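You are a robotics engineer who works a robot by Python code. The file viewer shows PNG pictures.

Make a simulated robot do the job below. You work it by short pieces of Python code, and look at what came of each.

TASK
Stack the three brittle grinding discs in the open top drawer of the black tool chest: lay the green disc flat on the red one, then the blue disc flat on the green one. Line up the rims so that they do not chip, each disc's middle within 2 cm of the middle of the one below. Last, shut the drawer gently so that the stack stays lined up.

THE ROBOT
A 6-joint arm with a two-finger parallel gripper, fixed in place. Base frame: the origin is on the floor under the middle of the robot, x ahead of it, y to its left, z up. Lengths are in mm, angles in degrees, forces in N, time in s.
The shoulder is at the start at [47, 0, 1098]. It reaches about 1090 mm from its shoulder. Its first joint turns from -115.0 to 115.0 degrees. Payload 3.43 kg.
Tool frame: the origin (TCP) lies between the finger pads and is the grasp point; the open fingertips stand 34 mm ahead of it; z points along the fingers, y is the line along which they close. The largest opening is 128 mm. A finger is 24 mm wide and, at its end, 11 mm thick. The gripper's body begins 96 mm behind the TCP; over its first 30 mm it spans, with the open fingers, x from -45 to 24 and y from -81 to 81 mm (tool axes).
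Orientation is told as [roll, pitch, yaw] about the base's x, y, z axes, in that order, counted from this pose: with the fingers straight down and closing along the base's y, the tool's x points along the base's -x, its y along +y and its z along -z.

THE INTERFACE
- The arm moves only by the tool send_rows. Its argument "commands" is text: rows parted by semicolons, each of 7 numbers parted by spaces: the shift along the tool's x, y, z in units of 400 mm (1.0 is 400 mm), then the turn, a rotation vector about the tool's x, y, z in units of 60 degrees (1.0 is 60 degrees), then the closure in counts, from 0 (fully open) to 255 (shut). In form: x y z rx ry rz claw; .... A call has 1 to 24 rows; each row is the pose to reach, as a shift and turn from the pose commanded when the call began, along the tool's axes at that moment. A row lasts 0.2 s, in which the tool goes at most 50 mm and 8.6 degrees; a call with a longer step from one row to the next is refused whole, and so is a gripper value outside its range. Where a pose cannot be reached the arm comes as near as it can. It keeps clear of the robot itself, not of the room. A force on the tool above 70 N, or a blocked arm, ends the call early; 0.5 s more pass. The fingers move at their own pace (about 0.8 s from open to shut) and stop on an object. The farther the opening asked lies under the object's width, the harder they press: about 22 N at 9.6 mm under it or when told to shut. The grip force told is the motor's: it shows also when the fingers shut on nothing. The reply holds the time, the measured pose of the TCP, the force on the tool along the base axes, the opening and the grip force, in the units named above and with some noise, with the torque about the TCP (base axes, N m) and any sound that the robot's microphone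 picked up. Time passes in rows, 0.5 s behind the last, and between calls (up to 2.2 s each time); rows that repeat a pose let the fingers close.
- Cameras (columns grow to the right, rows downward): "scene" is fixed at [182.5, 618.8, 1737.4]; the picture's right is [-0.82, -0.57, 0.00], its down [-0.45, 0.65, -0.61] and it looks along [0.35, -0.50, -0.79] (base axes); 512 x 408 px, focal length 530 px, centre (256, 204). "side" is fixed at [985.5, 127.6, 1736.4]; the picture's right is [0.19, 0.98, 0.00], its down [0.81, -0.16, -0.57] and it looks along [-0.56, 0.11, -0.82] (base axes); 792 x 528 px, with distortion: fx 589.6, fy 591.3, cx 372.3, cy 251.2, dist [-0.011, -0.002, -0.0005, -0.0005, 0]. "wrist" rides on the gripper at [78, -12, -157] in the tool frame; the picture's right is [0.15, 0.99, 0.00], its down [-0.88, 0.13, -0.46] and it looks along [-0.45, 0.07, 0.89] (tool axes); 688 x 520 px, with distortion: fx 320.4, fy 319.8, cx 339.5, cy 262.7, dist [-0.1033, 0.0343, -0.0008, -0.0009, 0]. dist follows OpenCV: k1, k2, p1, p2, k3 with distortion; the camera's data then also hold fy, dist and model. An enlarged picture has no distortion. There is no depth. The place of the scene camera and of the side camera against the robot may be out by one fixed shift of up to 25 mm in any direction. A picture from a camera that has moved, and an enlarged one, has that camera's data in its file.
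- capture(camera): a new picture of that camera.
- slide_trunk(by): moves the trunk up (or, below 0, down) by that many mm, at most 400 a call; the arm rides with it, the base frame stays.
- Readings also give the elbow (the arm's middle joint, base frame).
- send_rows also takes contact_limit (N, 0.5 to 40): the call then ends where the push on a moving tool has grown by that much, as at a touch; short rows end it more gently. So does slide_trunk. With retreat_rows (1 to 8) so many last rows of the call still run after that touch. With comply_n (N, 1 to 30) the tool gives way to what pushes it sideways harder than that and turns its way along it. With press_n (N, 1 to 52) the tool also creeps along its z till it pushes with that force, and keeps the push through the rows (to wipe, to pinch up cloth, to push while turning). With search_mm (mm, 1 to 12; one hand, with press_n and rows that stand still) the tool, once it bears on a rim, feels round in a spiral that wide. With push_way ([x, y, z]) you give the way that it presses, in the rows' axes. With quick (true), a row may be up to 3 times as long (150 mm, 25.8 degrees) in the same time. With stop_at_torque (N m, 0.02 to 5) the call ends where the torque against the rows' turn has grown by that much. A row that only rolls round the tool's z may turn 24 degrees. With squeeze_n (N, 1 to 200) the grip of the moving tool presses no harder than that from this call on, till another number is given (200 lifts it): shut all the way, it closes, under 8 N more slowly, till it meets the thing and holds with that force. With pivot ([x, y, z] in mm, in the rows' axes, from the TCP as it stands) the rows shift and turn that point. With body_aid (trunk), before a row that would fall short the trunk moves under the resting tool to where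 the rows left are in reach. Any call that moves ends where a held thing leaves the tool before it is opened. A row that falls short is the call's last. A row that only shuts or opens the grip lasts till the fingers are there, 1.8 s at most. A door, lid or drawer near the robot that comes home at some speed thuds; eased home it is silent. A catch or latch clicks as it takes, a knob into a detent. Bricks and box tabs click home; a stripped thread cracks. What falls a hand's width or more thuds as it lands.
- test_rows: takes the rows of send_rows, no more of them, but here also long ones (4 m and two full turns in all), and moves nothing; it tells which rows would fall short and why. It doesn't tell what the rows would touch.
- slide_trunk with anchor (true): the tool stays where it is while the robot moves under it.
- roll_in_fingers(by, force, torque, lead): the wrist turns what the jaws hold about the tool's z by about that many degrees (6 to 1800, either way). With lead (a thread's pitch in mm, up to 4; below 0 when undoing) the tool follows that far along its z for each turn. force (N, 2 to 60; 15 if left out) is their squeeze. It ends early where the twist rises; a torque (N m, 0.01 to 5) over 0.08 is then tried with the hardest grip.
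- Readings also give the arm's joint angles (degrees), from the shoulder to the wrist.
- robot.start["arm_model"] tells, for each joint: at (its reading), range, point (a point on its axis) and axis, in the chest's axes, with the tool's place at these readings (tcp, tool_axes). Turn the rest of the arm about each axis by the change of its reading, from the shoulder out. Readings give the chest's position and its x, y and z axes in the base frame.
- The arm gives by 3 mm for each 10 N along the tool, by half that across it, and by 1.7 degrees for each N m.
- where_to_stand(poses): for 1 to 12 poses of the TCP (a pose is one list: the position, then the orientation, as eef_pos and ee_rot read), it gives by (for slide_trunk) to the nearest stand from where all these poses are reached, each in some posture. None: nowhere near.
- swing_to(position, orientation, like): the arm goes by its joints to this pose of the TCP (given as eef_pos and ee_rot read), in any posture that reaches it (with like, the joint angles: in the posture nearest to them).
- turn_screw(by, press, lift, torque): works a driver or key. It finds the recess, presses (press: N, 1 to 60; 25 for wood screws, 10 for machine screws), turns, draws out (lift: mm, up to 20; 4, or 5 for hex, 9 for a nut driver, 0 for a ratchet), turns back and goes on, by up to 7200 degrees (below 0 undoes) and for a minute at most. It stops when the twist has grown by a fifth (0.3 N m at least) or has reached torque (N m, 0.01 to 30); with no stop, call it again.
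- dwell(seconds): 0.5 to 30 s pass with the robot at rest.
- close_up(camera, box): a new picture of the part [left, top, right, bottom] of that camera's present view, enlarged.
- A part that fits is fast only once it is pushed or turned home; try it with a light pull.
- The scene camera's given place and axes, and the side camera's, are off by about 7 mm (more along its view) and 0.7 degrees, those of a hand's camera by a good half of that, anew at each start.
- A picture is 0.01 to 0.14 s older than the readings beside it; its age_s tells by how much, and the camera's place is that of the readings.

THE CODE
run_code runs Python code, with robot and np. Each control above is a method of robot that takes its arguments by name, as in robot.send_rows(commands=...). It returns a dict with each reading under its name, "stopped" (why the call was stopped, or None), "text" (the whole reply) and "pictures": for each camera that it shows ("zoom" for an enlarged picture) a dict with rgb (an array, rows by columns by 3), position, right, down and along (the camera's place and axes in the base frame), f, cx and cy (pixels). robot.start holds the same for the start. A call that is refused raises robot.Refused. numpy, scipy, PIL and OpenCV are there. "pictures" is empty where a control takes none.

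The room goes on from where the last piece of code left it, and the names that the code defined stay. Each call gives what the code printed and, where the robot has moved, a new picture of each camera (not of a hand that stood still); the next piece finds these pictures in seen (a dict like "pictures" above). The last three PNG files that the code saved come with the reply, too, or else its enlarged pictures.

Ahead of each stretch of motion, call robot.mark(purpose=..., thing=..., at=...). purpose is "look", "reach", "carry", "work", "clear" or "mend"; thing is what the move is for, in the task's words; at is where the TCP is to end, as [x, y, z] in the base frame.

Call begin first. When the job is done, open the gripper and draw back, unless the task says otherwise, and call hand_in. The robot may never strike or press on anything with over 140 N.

Request:
begin()

```text
The code runs in /workdir/runs/start0.
time: 0.0
eef_pos: [568.0, 5.7, 1198.2]
ee_rot: [0.0, 0.0, 0.0]
contact_force: [0.6, -0.2, 1.0]
wrist_torque: [0.02, -0.02, -0.04]
opening: 128.0
gripper_force: 0.0
joint angles: [-0.7, 8.5, 0.0, 95.0, 0.0, 76.5, 0.6]
elbow: [150.3, 2.2, 1507.7]
trunk travel left (down, up): [-613.0, 177.0]
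chest position: [48.0, -1.0, 1099.0]
chest axes: [[1.0, 0.0004, 0.0], [-0.0004, 1.0, 0.0], [0.0, 0.0, 1.0]]
at 0 s; pictures: scene, wrist, side
```

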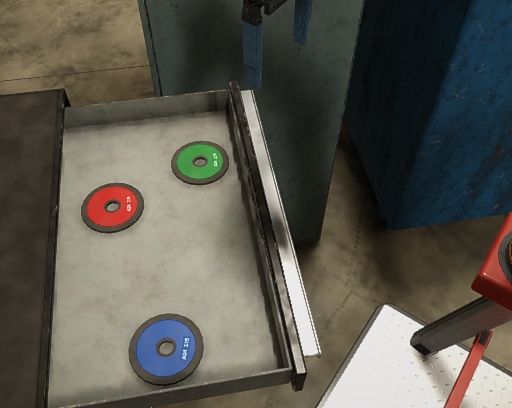

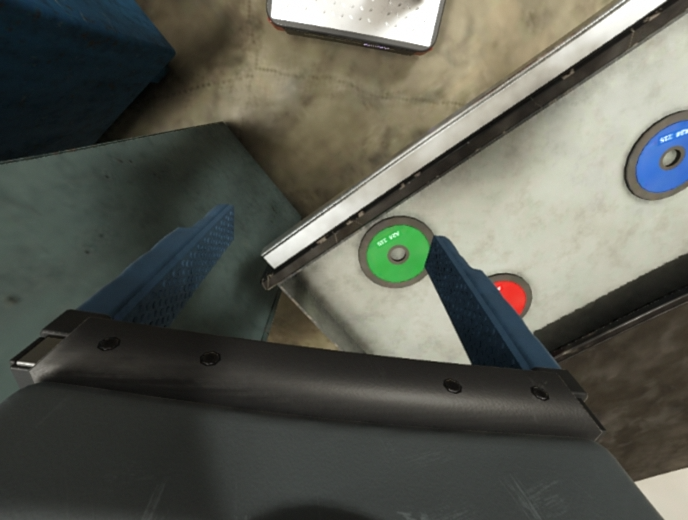

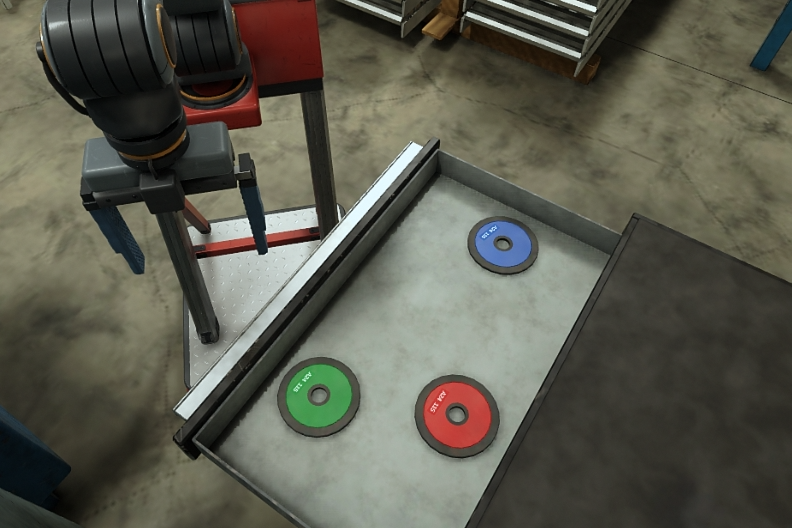

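```python
import numpy as np, cv2
from PIL import Image
S=robot.start
for k,v in S.items():
    if k!='pictures': print(k,v)
for c,p in S['pictures'].items():
    print(c,{k:v for k,v in p.items() if k!='rgb'})
z1=robot.close_up(camera='side',box=[260,340,380,450])
z2=robot.close_up(camera='scene',box=[110,300,220,400])
z3=robot.close_up(camera='scene',box=[150,120,260,200])
for z in (z1,z2,z3):
    print({k:(v if k!='rgb' else v.shape) for k,v in z['pictures']['zoom'].items()})
```

```text
stopped None
text time: 0.0
eef_pos: [568.0, 5.7, 1198.2]
ee_rot: [0.0, 0.0, 0.0]
contact_force: [0.6, -0.2, 1.0]
wrist_torque: [0.02, -0.02, -0.04]
opening: 128.0
gripper_force: 0.0
joint angles: [-0.7, 8.5, 0.0, 95.0, 0.0, 76.5, 0.6]
elbow: [150.3, 2.2, 1507.7]
trunk travel left (down, up): [-613.0, 177.0]
chest position: [48.0, -1.0, 1099.0]
chest axes: [[1.0, 0.0004, 0.0], [-0.0004, 1.0, 0.0], [0.0, 0.0, 1.0]]
time 0.0
eef_pos [568.0, 5.7, 1198.2]
ee_rot [0.0, 0.0, 0.0]
contact_force [0.6, -0.2, 1.0]
wrist_torque [0.02, -0.02, -0.04]
opening 128.0
gripper_force 0.0
joint angles [-0.7, 8.5, 0.0, 95.0, 0.0, 76.5, 0.6]
elbow [150.3, 2.2, 1507.7]
trunk travel left (down, up) [-613.0, 177.0]
chest position [48.0, -1.0, 1099.0]
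chest axes [[1.0, 0.0004, 0.0], [-0.0004, 1.0, 0.0], [0.0, 0.0, 1.0]]
arm_model {'at': [-0.66, 8.49, 0.0, 95.04, 0.0, 76.47, 0.64], 'range': [[-112.0, 112.0], [-18.0, 155.0], [0.0, 0.0], [2.0, 147.0], [-164.0, 164.0], [-115.0, 115.0], [-172.0, 172.0]], 'point': [[0.0, 0.0, -99.9], [0.0, 0.0, 0.1], [18.6, 0.2, 124.7], [102.6, 1.2, 409.4], [242.9, 2.8, 417.9], [520.5, 6.0, 351.1], [520.5, 5.9, 281.1]], 'axis': [[0.0, 0.0, -1.0], [-0.0115, 0.9999, 0.0], [0.0, 0.0, 0.0], [-0.0115, 0.9999, 0.0], [0.9722, 0.0112, -0.234], [-0.0115, 0.9999, 0.0], [0.0, 0.0, -1.0]], 'slides': [False, False, False, False, False, False, False], 'tcp': [520.5, 5.9, 100.1], 'tool_axes': [[-1.0, -0.0004, 0.0], [-0.0004, 1.0, 0.0], [0.0, 0.0, -1.0]]}
scene {'position': array([ 182.5,  618.8, 1737.4]), 'right': array([-0.8218, -0.5697,  0.    ]), 'down': array([-0.452 ,  0.6521, -0.6086]), 'along': array([ 0.3467, -0.5002, -0.7935]), 'f': 530.0, 'cx': 256.0, 'cy': 204.0, 'age_s': 0.096}
wrist {'position': array([ 491. ,   -6.1, 1355.6]), 'right': array([-0.1477,  0.989 , -0.0014]), 'down': array([0.8798, 0.132 , 0.4568]), 'along': array([ 0.4519,  0.0662, -0.8896]), 'f': 320.4, 'cx': 339.5, 'cy': 262.7, 'fy': 319.8, 'dist': array([-0.1033,  0.0343, -0.0008, -0.0009,  0.    ]), 'model': 'radial', 'age_s': 0.084}
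side {'position': array([ 985.5,  127.6, 1736.4]), 'right': array([0.1911, 0.9816, 0.    ]), 'down': array([ 0.8057, -0.1568, -0.5712]), 'along': array([-0.5606,  0.1091, -0.8208]), 'f': 589.6, 'cx': 372.3, 'cy': 251.2, 'fy': 591.3, 'dist': array([-0.011 , -0.002 , -0.0005, -0.0005,  0.    ]), 'model': 'radial', 'age_s': 0.084}
{'position': array([ 985.5,  127.6, 1736.4]), 'right': array([0.1911, 0.9816, 0.    ]), 'down': array([ 0.8057, -0.1568, -0.5712]), 'along': array([-0.5606,  0.1091, -0.8208]), 'f': 2805.1, 'cx': 645.2, 'cy': -421.5, 'age_s': 0.084, 'rgb': (524, 792, 3)}
{'position': array([ 182.5,  618.8, 1737.4]), 'right': array([-0.8218, -0.5697,  0.    ]), 'down': array([-0.452 ,  0.6521, -0.6086]), 'along': array([ 0.3467, -0.5002, -0.7935]), 'f': 2162.4, 'cx': 627.3, 'cy': -391.7, 'age_s': 0.096, 'rgb': (408, 512, 3)}
{'position': array([ 182.5,  618.8, 1737.4]), 'right': array([-0.8218, -0.5697,  0.    ]), 'down': array([-0.452 ,  0.6521, -0.6086]), 'along': array([ 0.3467, -0.5002, -0.7935]), 'f': 2466.9, 'cx': 493.4, 'cy': 408.8, 'age_s': 0.096, 'rgb': (408, 512, 3)}
at 0 s; pictures: 002_zoom.png, 003_zoom.png, 004_zoom.png
```

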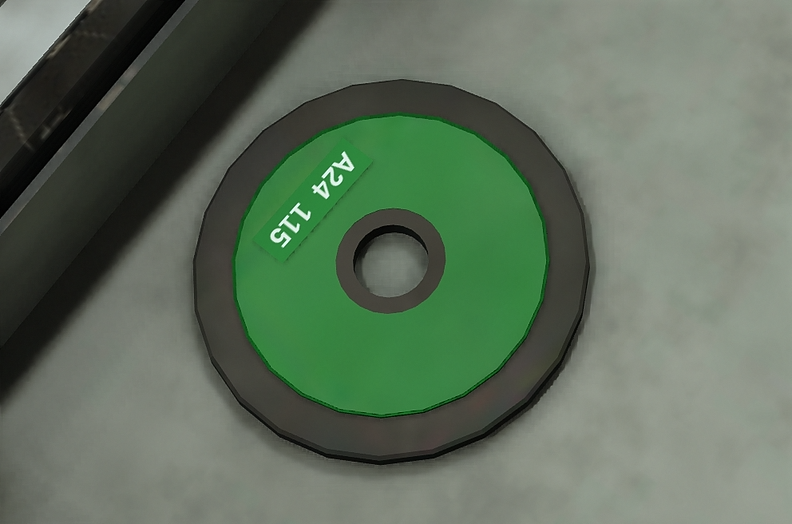

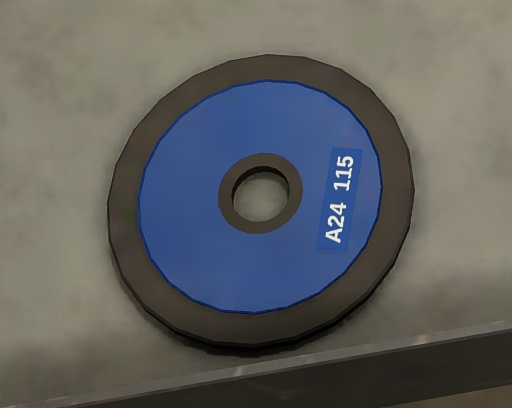

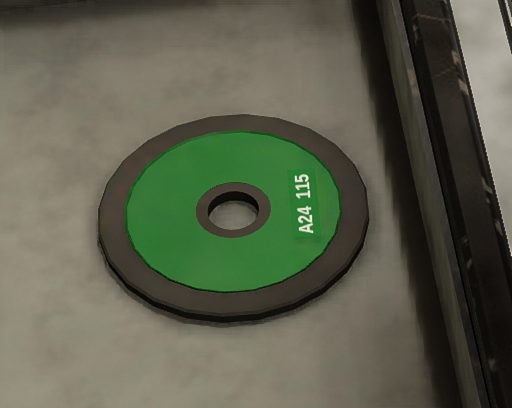

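```python
def ray(p,u,v):
    if 'dist' in p:
        K=np.array([[p['f'],0,p['cx']],[0,p.get('fy',p['f']),p['cy']],[0,0,1]])
        x,y=cv2.undistortPointsIter(np.array([[[u,v]]],float),K,np.array(p['dist']),None,None,(3,100,1e-9))[0,0]
    else:
        x=(u-p['cx'])/p['f'];y=(v-p['cy'])/p.get('fy',p['f'])
    d=np.array(p['right'])*x+np.array(p['down'])*y+np.array(p['along'])
    return np.array(p['position'],float),d/np.linalg.norm(d)
def proj(p,X):
    X=np.atleast_2d(X).astype(float)-p['position']
    c=np.stack([X@p['right'],X@p['down'],X@p['along']],1)
    K=np.array([[p['f'],0,p['cx']],[0,p.get('fy',p['f']),p['cy']],[0,0,1]])
    return cv2.projectPoints(c,np.zeros(3),np.zeros(3),K,np.array(p.get('dist',np.zeros(5)),float))[0][:,0]
def tri(rs):
    A=np.zeros((3,3));b=np.zeros(3)
    for o,d in rs:
        M=np.eye(3)-np.outer(d,d);A+=M;b+=M@o
    X=np.linalg.solve(A,b)
    return X,[round(float(np.linalg.norm(np.cross(X-o,d))),1) for o,d in rs]
def onz(p,u,v,z):
    o,d=ray(p,u,v);return o+d*(z-o[2])/d[2]
P=S['pictures']
pts={'green':dict(scene=(200,162),side=(319,395.5),wrist=(398.5,253.5)),
'red':dict(scene=(112.5,206.5),side=(457,414)),
'blue':dict(scene=(166,347.5),side=(503,243.5),wrist=(672,157)),
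'hand_r':dict(scene=(252,90),side=(173,411),wrist=(262,255)),
'hand_l':dict(scene=(320,355),side=(412,142)),
}
np.set_printoptions(precision=1,suppress=True)
for k,v in pts.items():
    print(k,tri([ray(P[c],*uv) for c,uv in v.items()]), tri([ray(P[c],*uv) for c,uv in v.items() if c!='wrist']))
Z={}
for n in ('green','red','blue'):
    for c,(u,v) in pts[n].items():
        h={'scene':45,'side':52,'wrist':48}[c]
        if n=='blue' and c=='wrist': box=[592,100,688,210]
        else: box=[u-h,v-h,u+h,v+h]
        Z[n,c]=robot.close_up(camera=c,box=[int(b) for b in box])['pictures']['zoom']
Image.fromarray(Z['green','wrist']['rgb']).save('a.png')
Image.fromarray(Z['red','side']['rgb']).save('b.png')
Image.fromarray(Z['blue','side']['rgb']).save('c.png')
```

```text
green (array([672.9, 106.7, 953.5]), [4.6, 6.5, 4.9]) (array([674.4, 109.4, 958.9]), [4.3, 4.3])
red (array([737.1, 288.2, 961.6]), [4.1, 4.1]) (array([737.1, 288.2, 961.6]), [4.1, 4.1])
blue (array([479.4, 436.1, 952.8]), [3.1, 7.8, 6.0]) (array([479.4, 438.1, 960.8]), [3.7, 3.7])
hand_r (array([ 676.6,  -75.8, 1005.6]), [5.7, 5.3, 3.8]) (array([ 678.6,  -75.1, 1008.6]), [5.0, 5.0])
hand_l (array([ 273.7,  332.9, 1008.1]), [3.4, 3.4]) (array([ 273.7,  332.9, 1008.1]), [3.4, 3.4])
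at 0 s; pictures: a.png, b.png, c.png
```

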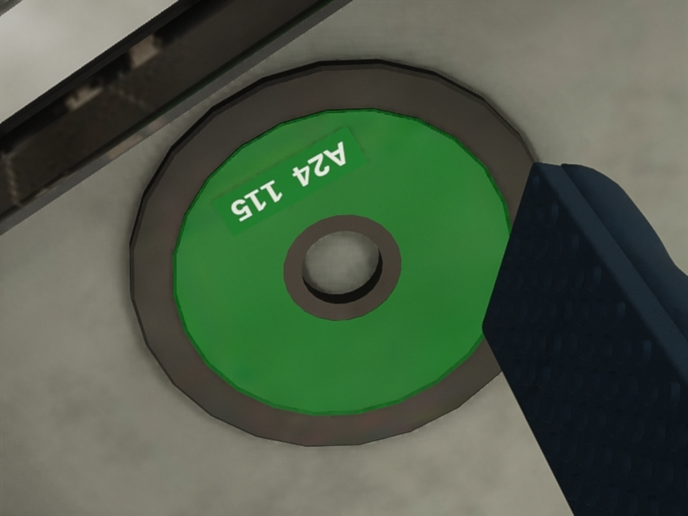

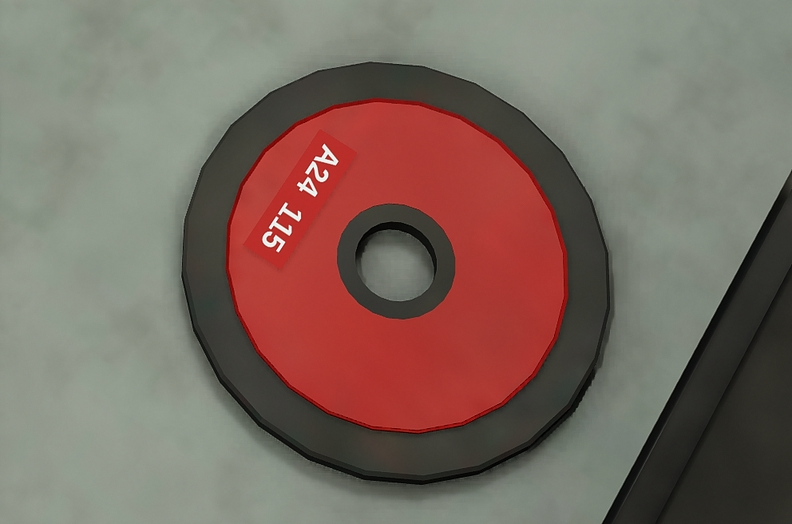

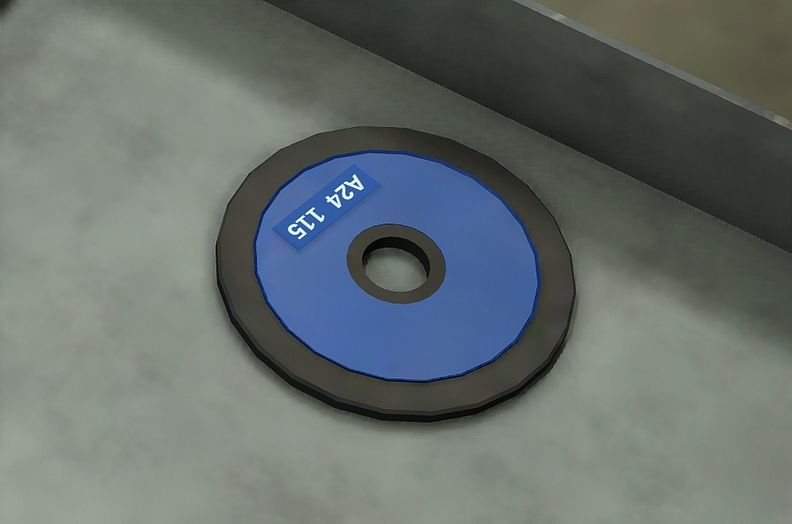

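```python
from scipy.optimize import least_squares
from scipy import ndimage as ndi
def cmask(rgb,n):
    a=rgb.astype(float);r,g,b=a[...,0],a[...,1],a[...,2]
    if n=='green': s=(g-np.maximum(r,b))/(a.sum(2)+30)
    if n=='red': s=(r-np.maximum(g,b))/(a.sum(2)+30)/2
    if n=='blue': s=(b-np.maximum(r,g))/(a.sum(2)+30)
    return ndi.gaussian_filter(s,0.8)>0.09
def onzs(p,uv,z):
    return np.array([onz(p,u,v,z) for u,v in uv])
def circ(xy):
    c0=xy.mean(0);r0=np.linalg.norm(xy-c0,axis=1).mean()
    s=least_squares(lambda q:np.linalg.norm(xy-q[:2],axis=1)-q[2],[*c0,r0],loss='cauchy',f_scale=0.3)
    return s.x,np.median(abs(s.fun))
def label_edges(p,n):
    m=cmask(p['rgb'],n).astype(np.uint8)
    cs,h=cv2.findContours(m,cv2.RETR_CCOMP,cv2.CHAIN_APPROX_NONE)
    i=int(np.argmax([cv2.contourArea(c) for c in cs]))
    ch=[j for j in range(len(cs)) if h[0][j][3]==i]
    j=max(ch,key=lambda j:cv2.contourArea(cs[j])) if ch else None
    return cs[i][:,0].astype(float),(cs[j][:,0].astype(float) if j is not None else None)
np.set_printoptions(precision=2,suppress=True)
for (n,c),p in Z.items():
    o,i=label_edges(p,n)
    print(n,c,circ(onzs(p,o[::3],950)[:,:2]),circ(onzs(p,i[::2],950)[:,:2]) if i is not None else None)
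def ortho(p,c,z,half=75,s=5):
    g=np.arange(-half,half,1/s)
    Y,X=np.meshgrid(c[1]+g,c[0]+g)
    uv=proj(p,np.stack([X.ravel(),Y.ravel(),np.full(X.size,z)],1)).reshape(*X.shape,2).astype(np.float32)
    return cv2.remap(p['rgb'],uv[...,0],uv[...,1],cv2.INTER_LINEAR)
ims=[]
for c in ('wrist','side','scene'):
    p=Z['green',c];o,i=label_edges(p,'green');q,_=circ(onzs(p,i[::2],950)[:,:2])
    im=ortho(p,q,950,70,4).copy()
    cv2.circle(im,(280,280),230,(255,255,0),1)
    ims.append(im)
Image.fromarray(np.hstack(ims)).save('a.png')
```

```text
green scene (array([679.97,  97.38,  46.57]), np.float64(0.1674830340648228)) (array([679.71,  97.58,  16.03]), np.float64(0.11458170312112159))
green side (array([672.1 , 112.72,  46.38]), np.float64(0.09838314518441038)) (array([672.26, 112.68,  15.93]), np.float64(0.06126456582662243))
green wrist (array([672.46, 104.18,  45.24]), np.float64(0.10731439915757335)) (array([672.24, 104.06,  15.55]), np.float64(0.07511235846033504))
red scene (array([744.64, 278.89,  46.87]), np.float64(0.19922630935284502)) (array([744.2 , 279.03,  15.75]), np.float64(0.09620026748744692))
red side (array([735.29, 294.27,  46.41]), np.float64(0.09723857200048869)) (array([735.38, 294.15,  15.99]), np.float64(0.06473130380810233))
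blue scene (array([481.93, 431.98,  46.38]), np.float64(0.11759083553940997)) (array([481.7 , 432.07,  16.21]), np.float64(0.08137786573459849))
blue side (array([473.78, 445.88,  46.44]), np.float64(0.13164734473608775)) (array([473.99, 445.7 ,  16.17]), np.float64(0.08492030269381523))
blue wrist (array([481.08, 430.95,  45.32]), np.float64(0.2402382140885848)) (array([480.94, 430.73,  15.64]), np.float64(0.06662583043896042))
at 0 s; pictures: a.png
```

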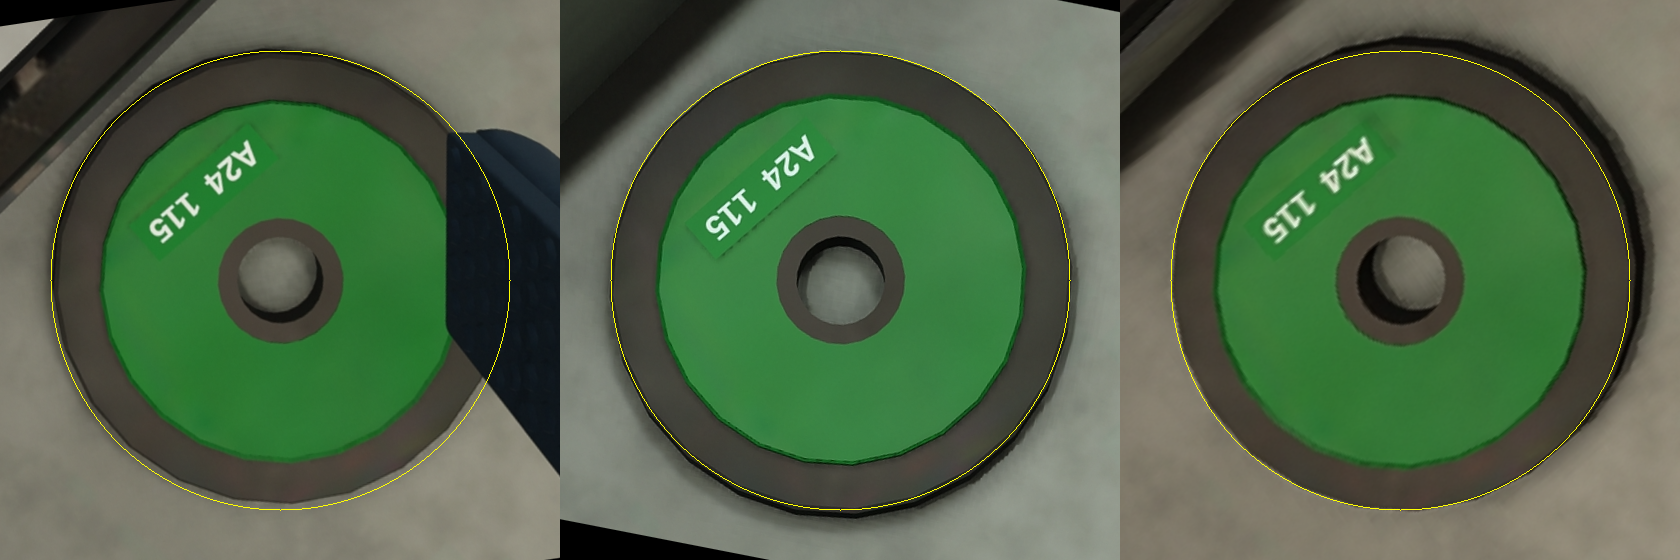

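```python
ZZ={}
def zoom(c,box,name=None):
    p=robot.close_up(camera=c,box=[int(b) for b in box])['pictures']['zoom']
    if name: ZZ[name]=p
    return p
a=zoom('side',[380,120,500,200],'sd_L');b=zoom('side',[150,390,270,470],'sd_R');c=zoom('side',[570,195,690,275],'sd_C')
d=zoom('scene',[250,320,350,400],'sc_L');e=zoom('scene',[190,65,290,145],'sc_R');f=zoom('scene',[20,70,120,150],'sc_C')
g=zoom('wrist',[230,210,360,310],'w_R')
Image.fromarray(np.vstack([a['rgb'],b['rgb'],c['rgb']])).save('a.png')
Image.fromarray(np.vstack([d['rgb'],e['rgb'],f['rgb']])).save('b.png')
Image.fromarray(g['rgb']).save('c.png')
print(a['rgb'].shape,d['rgb'].shape)
```

```text
(524, 792, 3) (408, 512, 3)
at 0 s; pictures: a.png, b.png, c.png
```

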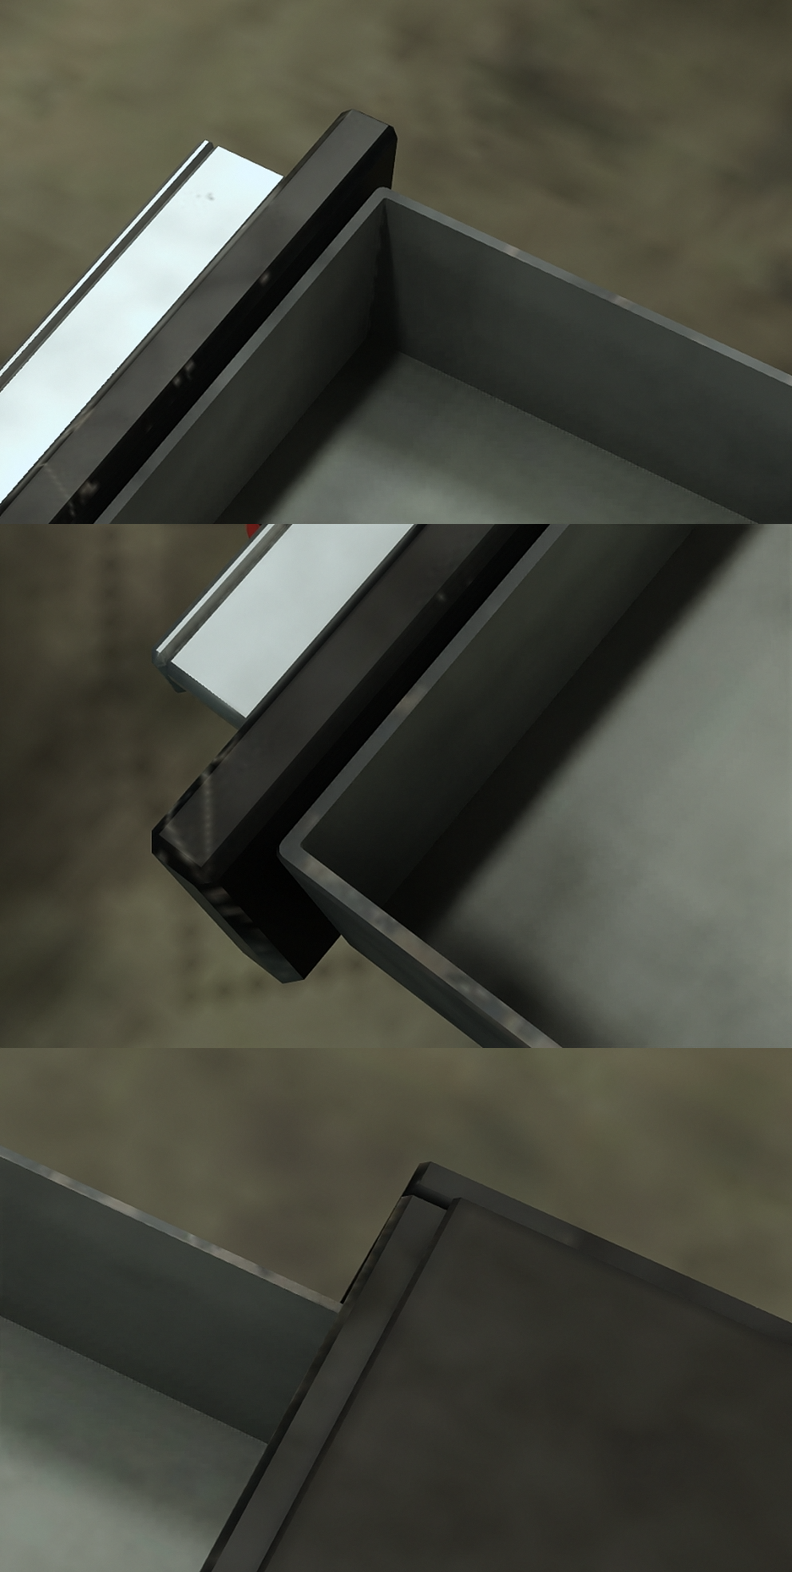

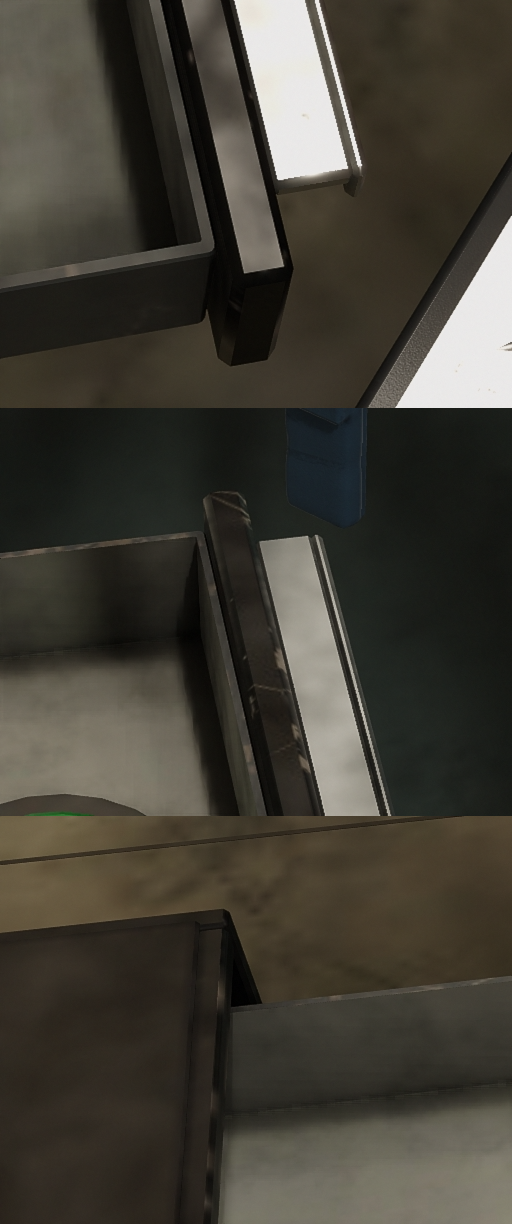

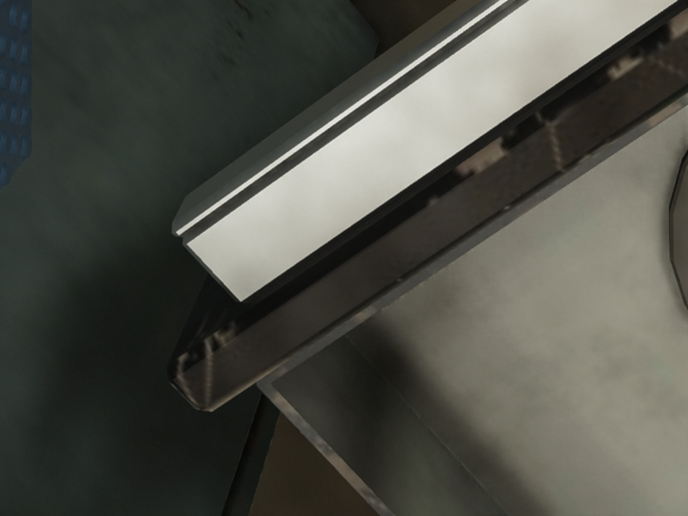

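```python
a=zoom('side',[100,225,175,285],'sd_f1');b=zoom('side',[225,205,300,265],'sd_f2')
d=zoom('scene',[230,20,320,95],'sc_f')
def Rot(rpy):
    from scipy.spatial.transform import Rotation as R
    return R.from_euler('xyz',rpy,degrees=True).as_matrix()@np.diag([-1.,1,-1])
T0=np.array(S['eef_pos']);R0=Rot(S['ee_rot'])
tips=np.array([[x,s*y,34] for s in(-1,1) for x,y in((-12,64),(12,64),(12,75),(-12,75))])@R0.T+T0
def draw(p,X,col=(255,255,0),im=None,r=2):
    im=(np.clip(p['rgb']*1.0,0,255).astype(np.uint8).copy() if im is None else im)
    for u,v in proj(p,X): 
        if abs(u)<5000 and abs(v)<5000: cv2.circle(im,(int(round(u)),int(round(v))),r,col,-1)
    return im
def br(im,g=0.6): return (255*(im/255.)**g).astype(np.uint8)
Image.fromarray(br(np.vstack([draw(a,tips),draw(b,tips)]))).save('a.png')
Image.fromarray(br(draw(d,tips))).resize((1024,816)).save('b.png')
Image.fromarray(br(draw(P['wrist'],tips,r=1))).resize((1376,1040)).save('c.png')
```

```text
at 0 s; pictures: a.png, b.png, c.png
```

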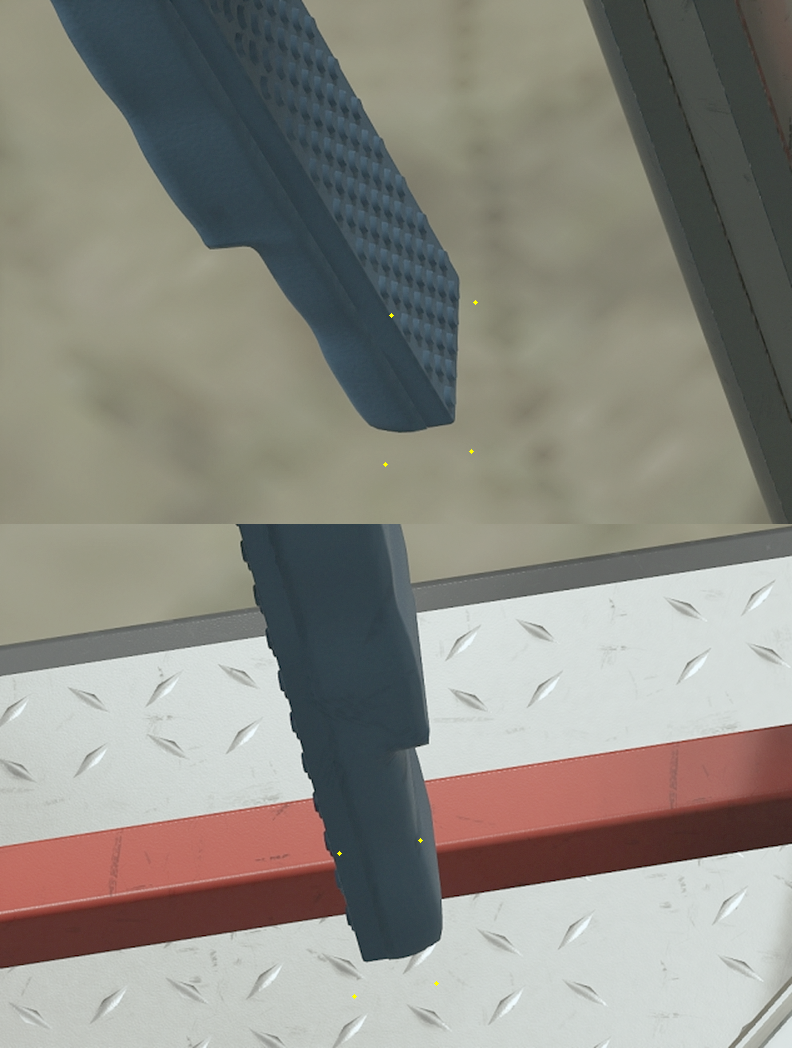

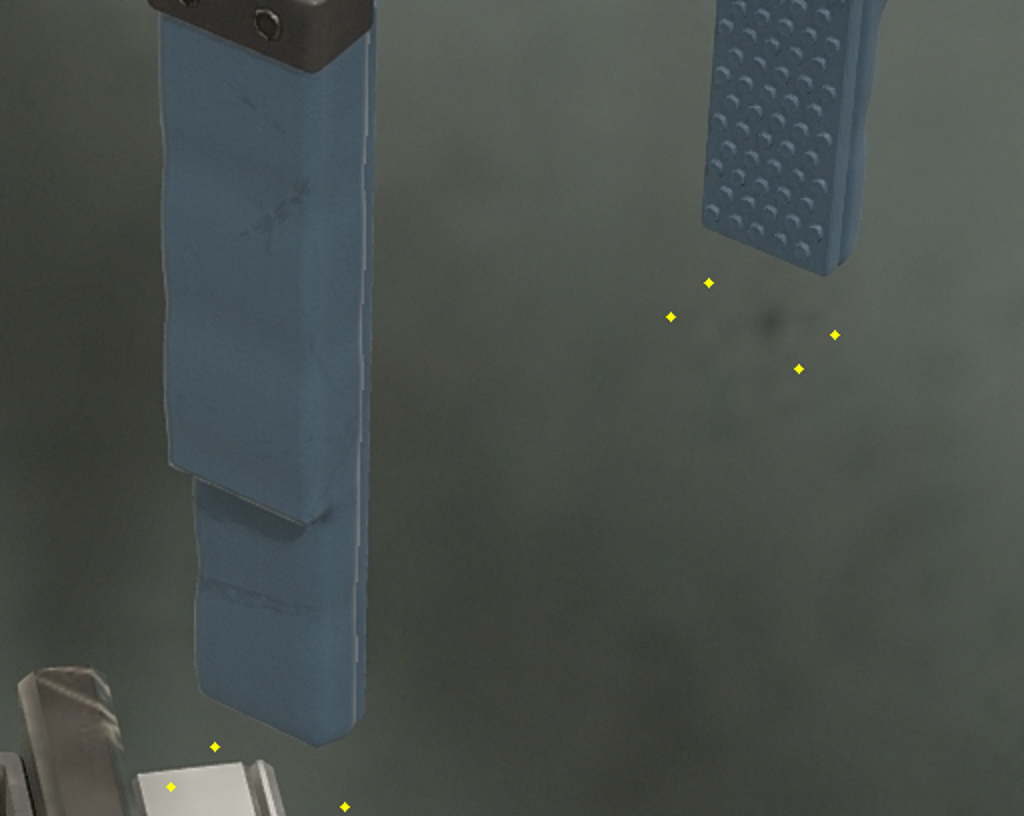

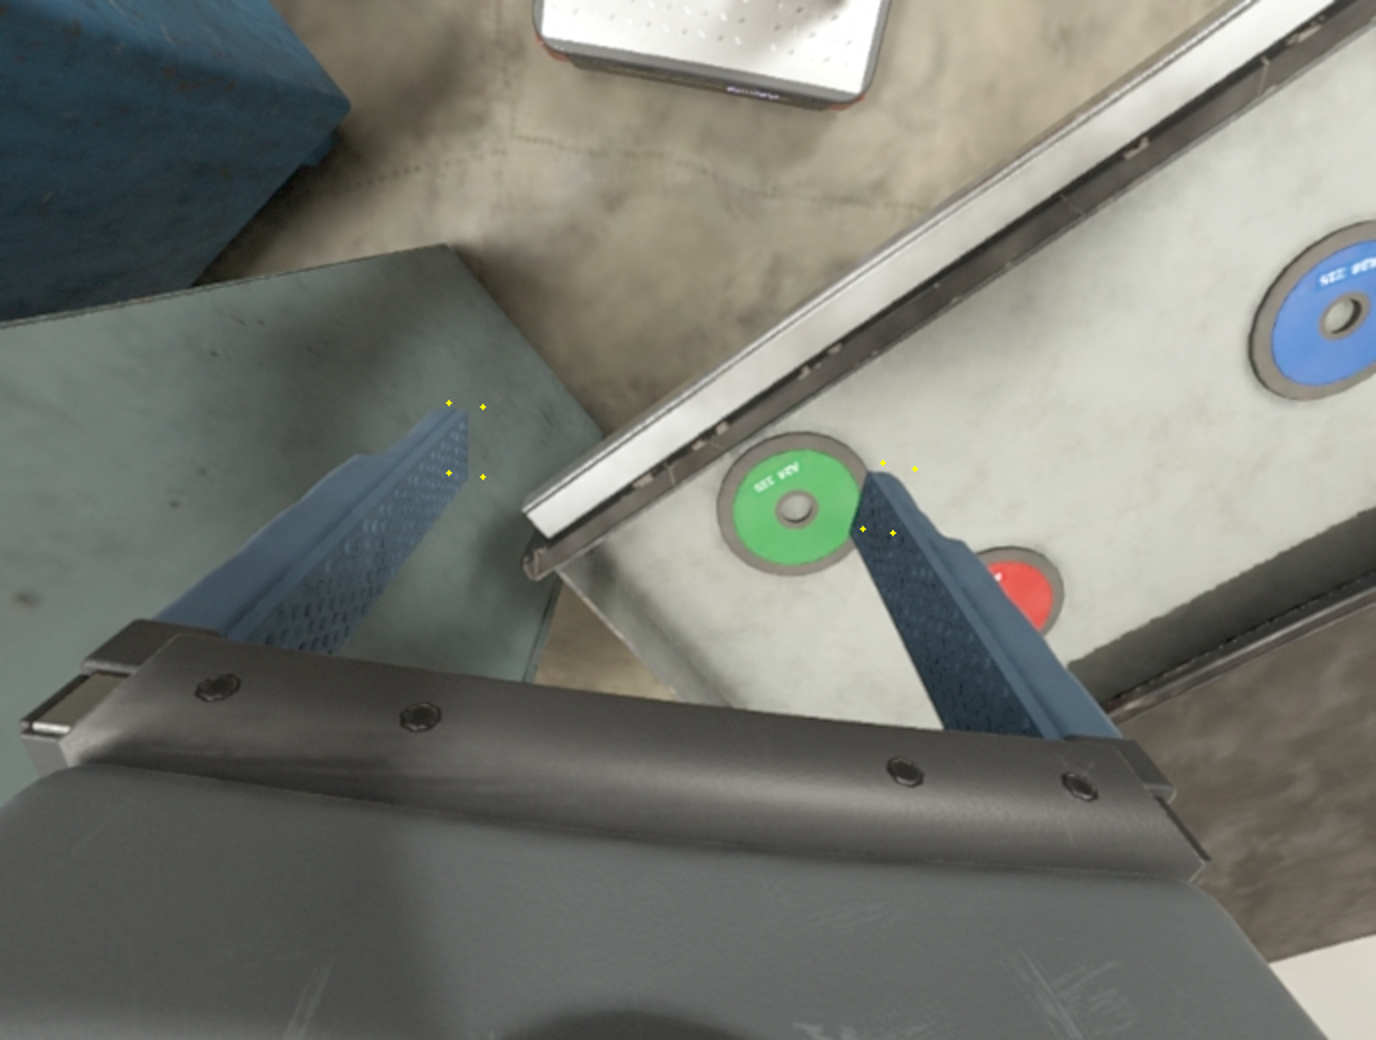

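```python
a=zoom('wrist',[175,178,290,265],'w_f1');b=zoom('wrist',[380,208,495,295],'w_f2')
Image.fromarray(br(draw(a,tips))).resize((1376,1040)).save('a.png')
Image.fromarray(br(draw(b,tips))).resize((1376,1040)).save('b.png')
print(a['position'],a['right'],a['down'],a['along'])
```

```text
[ 491.    -6.1 1355.6] [-0.15  0.99 -0.  ] [0.88 0.13 0.46] [ 0.45  0.07 -0.89]
at 0 s; pictures: a.png, b.png
```

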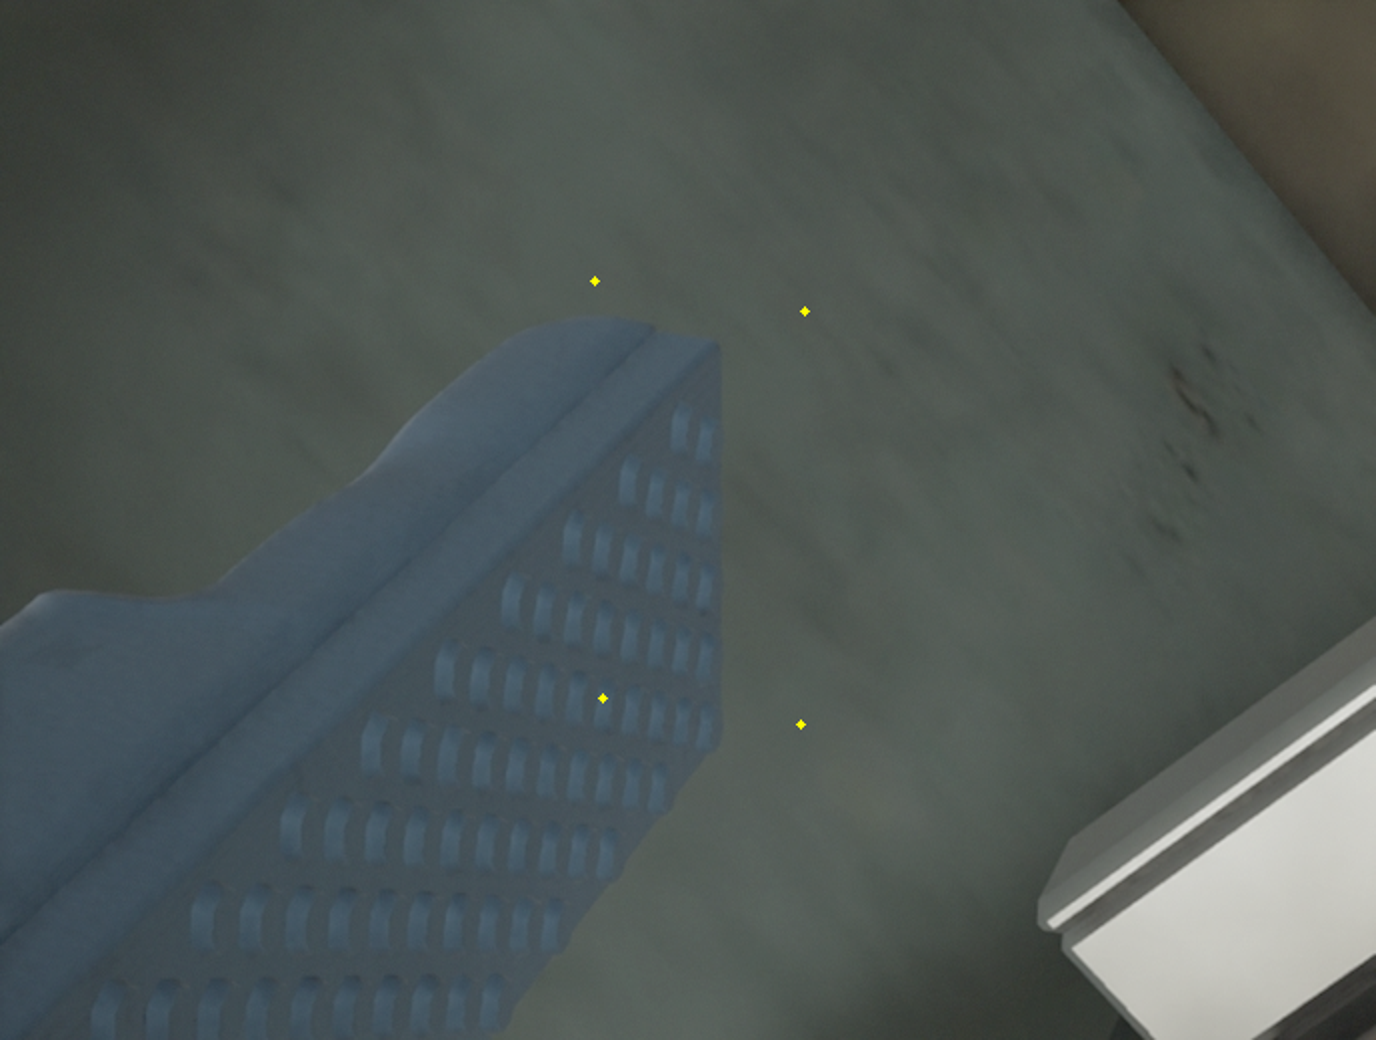

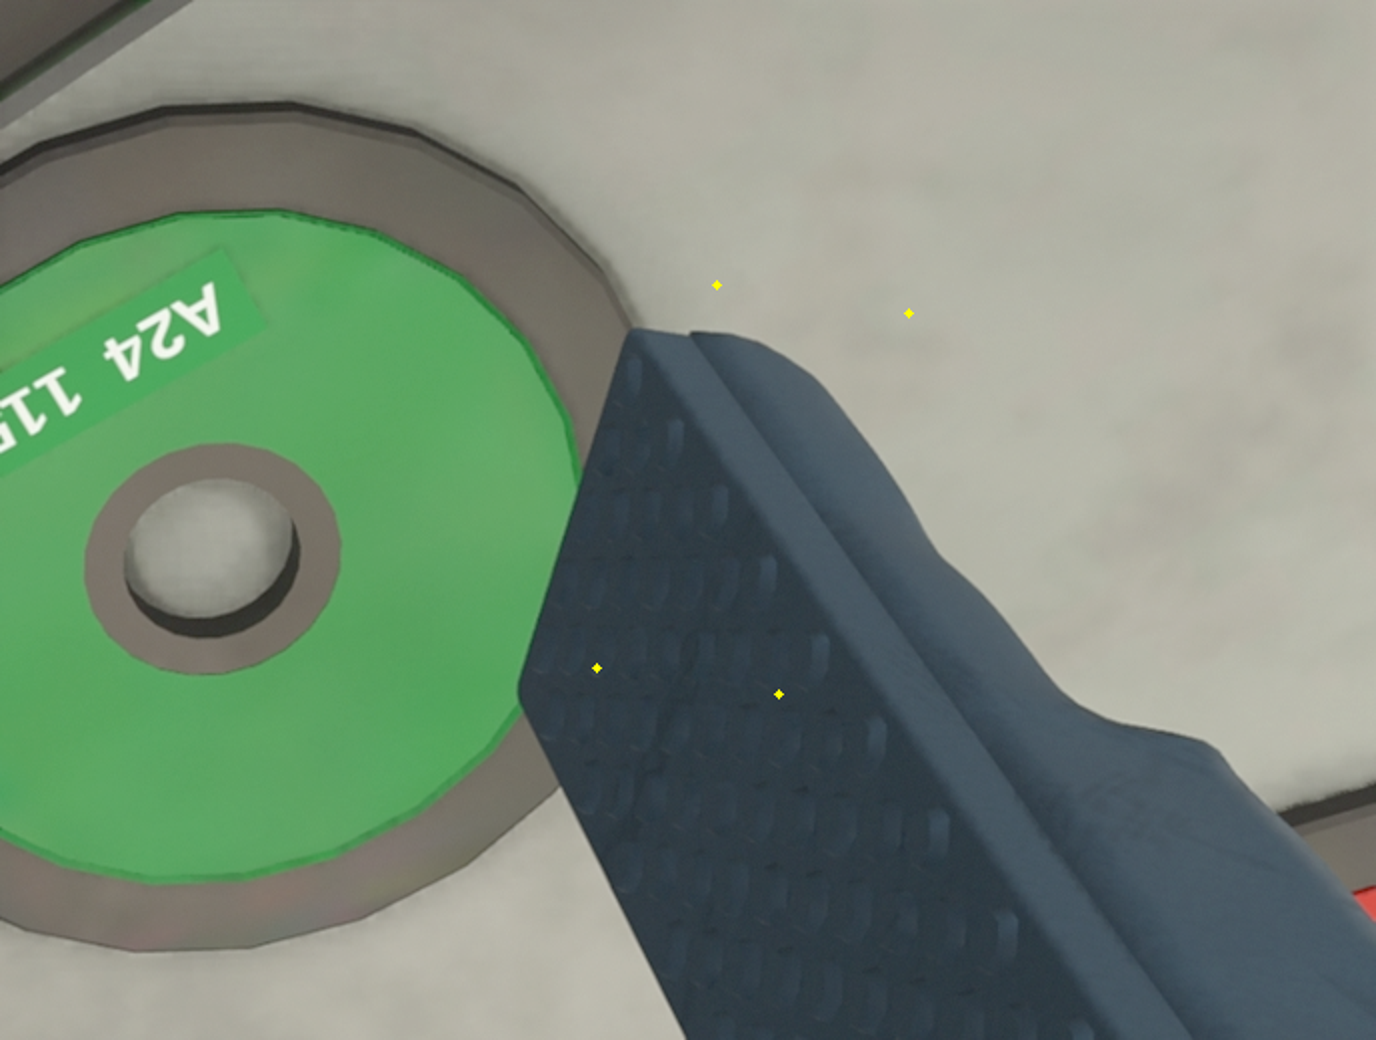

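```python
from scipy.spatial.transform import Rotation as Rr
def camM(p):
    M=np.stack([p['right'],p['down'],p['along']],1).astype(float)
    u,s,vt=np.linalg.svd(M);return u@vt
def corr(p,d):
    M=camM(p);q=dict(p);M2=M@Rr.from_rotvec(np.radians(d[3:])).as_matrix()
    q['position']=np.array(p['position'])+M@d[:3];q['right'],q['down'],q['along']=M2.T
    return q
def rays(p,uv):
    uv=np.atleast_2d(np.array(uv,float))
    if 'dist' in p:
        K=np.array([[p['f'],0,p['cx']],[0,p.get('fy',p['f']),p['cy']],[0,0,1]])
        xy=cv2.undistortPointsIter(uv[:,None],K,np.array(p['dist']),None,None,(3,100,1e-9))[:,0]
    else: xy=(uv-[p['cx'],p['cy']])/p['f']
    return np.c_[xy,np.ones(len(xy))]@camM(p).T
def onzs(p,uv,z):
    d=rays(p,uv);o=np.array(p['position']);return o+d*((z-o[2])/d[:,2])[:,None]
PO=[('wL','side',ZZ['sd_L'],(386,198)),('wL','scene',ZZ['sc_L'],(201,241)),
('wR','side',ZZ['sd_R'],(301,322)),('wR','scene',ZZ['sc_R'],(196,130)),('wR','wrist',ZZ['w_R'],(273,383)),
('lipR','side',ZZ['sd_R'],(159,128)),('lipR','scene',ZZ['sc_R'],(317,129)),('lipR','wrist',ZZ['w_R'],(178,234)),
('lipL','side',ZZ['sd_L'],(208,142)),('lipL','scene',ZZ['sc_L'],(359,167)),
('plR','side',ZZ['sd_R'],(173,138)),('plR','scene',ZZ['sc_R'],(308,128)),('plR','wrist',ZZ['w_R'],(188,244)),
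('plL','side',ZZ['sd_L'],(218,147)),('plL','scene',ZZ['sc_L'],(348,168)),
('fpLb','side',ZZ['sd_L'],(387,126)),('fpLb','scene',ZZ['sc_L'],(244,273)),
('fpLf','side',ZZ['sd_L'],(355,111)),('fpLf','scene',ZZ['sc_L'],(283,266))]
FO=[('wrist',ZZ['w_f1'],(360.5,171.5),1,-1),('wrist',ZZ['w_f1'],(360.5,372.5),-1,-1),('wrist',ZZ['w_f2'],(315.5,164),1,1),('wrist',ZZ['w_f2'],(258.5,346),-1,1),
('side',ZZ['sd_f1'],(455,422),-1,-1),('side',ZZ['sd_f1'],(459,280),1,-1),('side',ZZ['sd_f2'],(364,437),-1,1),
('scene',ZZ['sc_f'],(351.5,112.5),-1,-1),('scene',ZZ['sc_f'],(413,138.5),1,-1),('scene',ZZ['sc_f'],(182.5,357),1,1)]
FO=[f+(T0,R0) for f in FO]
CO=[]
def addC(n,c,p,key=None):
    o,i=label_edges(p,n);H,W=p['rgb'].shape[:2]
    o=o[(o[:,0]>2)&(o[:,0]<W-3)&(o[:,1]>2)&(o[:,1]<H-3)]
    CO.append((key or n,c,p,o[np.linspace(0,len(o)-1,60).astype(int)],i[np.linspace(0,len(i)-1,20).astype(int)] if i is not None and len(i)>60 else None))
for (n,c),p in Z.items(): addC(n,c,p)
cams=['scene','side','wrist']
def BA():
    global D,PT,DC,ZT,RL
    names=sorted({o[0] for o in PO});dn=sorted({o[0] for o in CO})
    x0=[np.zeros(18),[945,46,15.9,0.5,11.6,0,0,0]]
    for n in dn:
        o=[o for o in CO if o[0]==n][0];x0.append(onzs(o[2],o[3],945)[:,:2].mean(0))
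    for n in names: x0.append(tri([ray(o[2],*o[3]) for o in PO if o[0]==n])[0])
    x0=np.concatenate(x0)
    def un(x):
        D={c:x[6*i:6*i+6] for i,c in enumerate(cams)};k=26
        DC={n:x[k+2*i:k+2*i+2] for i,n in enumerate(dn)};k+=2*len(dn)
        PT={n:x[k+3*i:k+3*i+3] for i,n in enumerate(names)}
        return D,DC,PT
    def perr(q,uv,X):
        M=camM(q);c=(X-q['position'])@M;d=rays(q,uv)[0]@M
        return c[:2]-d[:2]*c[2]/d[2]
    def res(x):
        D,DC,PT=un(x);zt,rl,ri,dy,hw=x[18:23];sh=x[23:26];r=[]
        for c in cams:
            if c=='wrist': r+=[D[c][:3]/[3,3,4],D[c][3:]/0.4]
            else: r+=[(camM(P[c])@D[c][:3]-sh)/7,D[c][3:]/0.6]
        r+=[sh/12,[(rl-45.85)/0.3,(dy-.5)/.4,(hw-11.6)/.4]]
        for n,c,p,uv in PO: r.append(perr(corr(p,D[c]),uv,PT[n])/0.6)
        for c,p,uv,sx,sy,T,R in FO: r.append(perr(corr(p,D[c]),uv,T+R@[sx*hw,sy*(64+dy),34])/(0.3 if c=='wrist' else 0.6))
        for n,c,p,o,i in CO:
            q=corr(p,D[c]);px=np.linalg.norm(np.r_[DC[n],zt]-q['position'])/q['f']
            e=np.linalg.norm(onzs(q,o,zt)[:,:2]-DC[n],axis=1)-rl-0.7*px
            r.append(np.sign(e)*np.sqrt(np.log1p((e/.5)**2))*.5/0.8)
        return np.concatenate(r)
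    # good start first
    s=least_squares(res,x0,x_scale='jac')
    D,DC,PT=un(s.x);ZT=s.x[18];RL=s.x[19]
    sd=np.sqrt(np.diag(np.linalg.inv(s.jac.T@s.jac+1e-9*np.eye(len(x0)))))
    print('cost',s.cost,'glob',s.x[18:26],'sd z',sd[18]);print(D);print(DC,sd[26:26+2*len(dn)]);print(PT)
    return s
s=BA()
```

```text
cost 28.26286534702834 glob [  945.68    45.68 -8355.92     0.66    11.72     0.41     3.04    -9.81] sd z 1.2439104595888337
{'scene': array([-8.17, 10.27,  6.85, -0.15,  0.37, -0.35]), 'side': array([-1.46,  3.76, 11.11, -0.06, -0.1 ,  0.13]), 'wrist': array([ 4.49, -1.97, -2.42, -0.07,  0.04, -0.24])}
{'blue': array([476.16, 440.11]), 'green': array([671.69, 110.11]), 'red': array([734.66, 289.88])} [1.02 1.93 0.61 0.63 0.99 1.34]
{'fpLb': array([ 281.54,  378.2 , 1001.81]), 'fpLf': array([ 274.14,  370.97, 1001.8 ]), 'lipL': array([271.99, 332.37, 995.7 ]), 'lipR': array([675.73, -73.  , 995.67]), 'plL': array([274.37, 334.47, 995.81]), 'plR': array([678.29, -70.39, 996.22]), 'wL': array([297.47, 374.36, 992.09]), 'wR': array([717.9 , -47.52, 991.77])}
at 0 s; pictures: none, as the robot has not moved
```

```python
V=PT['wL']-PT['wR'];V[2]=0;Wd=np.linalg.norm(V);V/=Wd;U=np.array([V[1],-V[0],0]);O=PT['wR'].copy();O[2]=0
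def uvz(X):
    X=np.r_[X,0][:3]-O;return np.array([X@U,X@V,X[2]])
print(Wd,np.degrees(np.arctan2(U[1],U[0])))
for n in DC: print(n,uvz(DC[n]))
for n in PT: print(n,uvz(PT[n]))
# chest's front top edge from two planes
def plane(p,a,b):
    d=rays(p,[a,b]);n=np.cross(*d);return n/np.linalg.norm(n),np.array(p['position'])
def edge_uz(obs):
    A=[];b=[]
    for p,uv in obs:
        d=rays(p,uv)[0];o=uvz(p['position']);du=d@U
        A.append([d[2],-du]);b.append(d[2]*o[0]-du*o[2])
    return np.linalg.lstsq(np.array(A),np.array(b),rcond=None)[0]
print('chest edge',edge_uz([(corr(ZZ['sd_C'],D['side']),(403,1196-1048)),(corr(ZZ['sc_C'],D['scene']),(224,930-816))]))
print('floor corner L',[uvz(onzs(corr(ZZ['sd_L'],D['side']),(398,350),z)[0]) for z in (935,940)])
print('floor corner R',[uvz(onzs(corr(ZZ['sc_R'],D['scene']),(200,227),z)[0]) for z in (935,940)])
print(robot.where_to_stand(poses=[[*DC['green'],974,0,0,45],[*DC['red'],980,0,0,45],[*DC['blue'],974,0,0,-45],[*DC['blue'],974,0,0,135],[*DC['red'],1100,0,0,45]])['text'])
def ortho_d(p,z,ur=(-80,480),vr=(-60,660),s=1.5):
    uu,vv=np.meshgrid(np.arange(ur[1],ur[0],-1/s),np.arange(vr[1],vr[0],-1/s),indexing='ij')
    X=O+uu.reshape(-1,1)*U+vv.reshape(-1,1)*V+[0,0,z]
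    m=proj(p,X).reshape(*uu.shape,2).astype(np.float32)
    return cv2.remap(p['rgb'],m[...,0],m[...,1],cv2.INTER_LINEAR)
Image.fromarray(ortho_d(corr(P['side'],D['side']),945)).save('a.png')
Image.fromarray(br(P['scene']['rgb'])).resize((1024,816)).save('b.png')
```

```text
595.6044982281277 44.90155486882175
blue [172.99 516.04   0.  ]
green [ 78.53 144.27   0.  ]
red [250.04 227.16   0.  ]
fpLb [  -8.57  609.57 1001.81]
fpLf [ -18.92  609.67 1001.8 ]
lipL [-47.69 583.85 995.7 ]
lipR [-47.86  11.72 995.67]
plL [-44.52 583.65 995.81]
plR [-44.2   11.76 996.22]
wL [ -0.   595.6  992.09]
wR [  0.     0.   991.77]
chest edge [ 325.94 1021.76]
floor corner L [array([  7.88, 599.04, 935.  ]), array([  9.79, 594.85, 940.  ])]
floor corner R [array([ -0.63,  -4.18, 935.  ]), array([  0.01,   1.23, 940.  ])]
by: 0.0
at 0 s; pictures: scene, wrist, side, a.png, b.png
```

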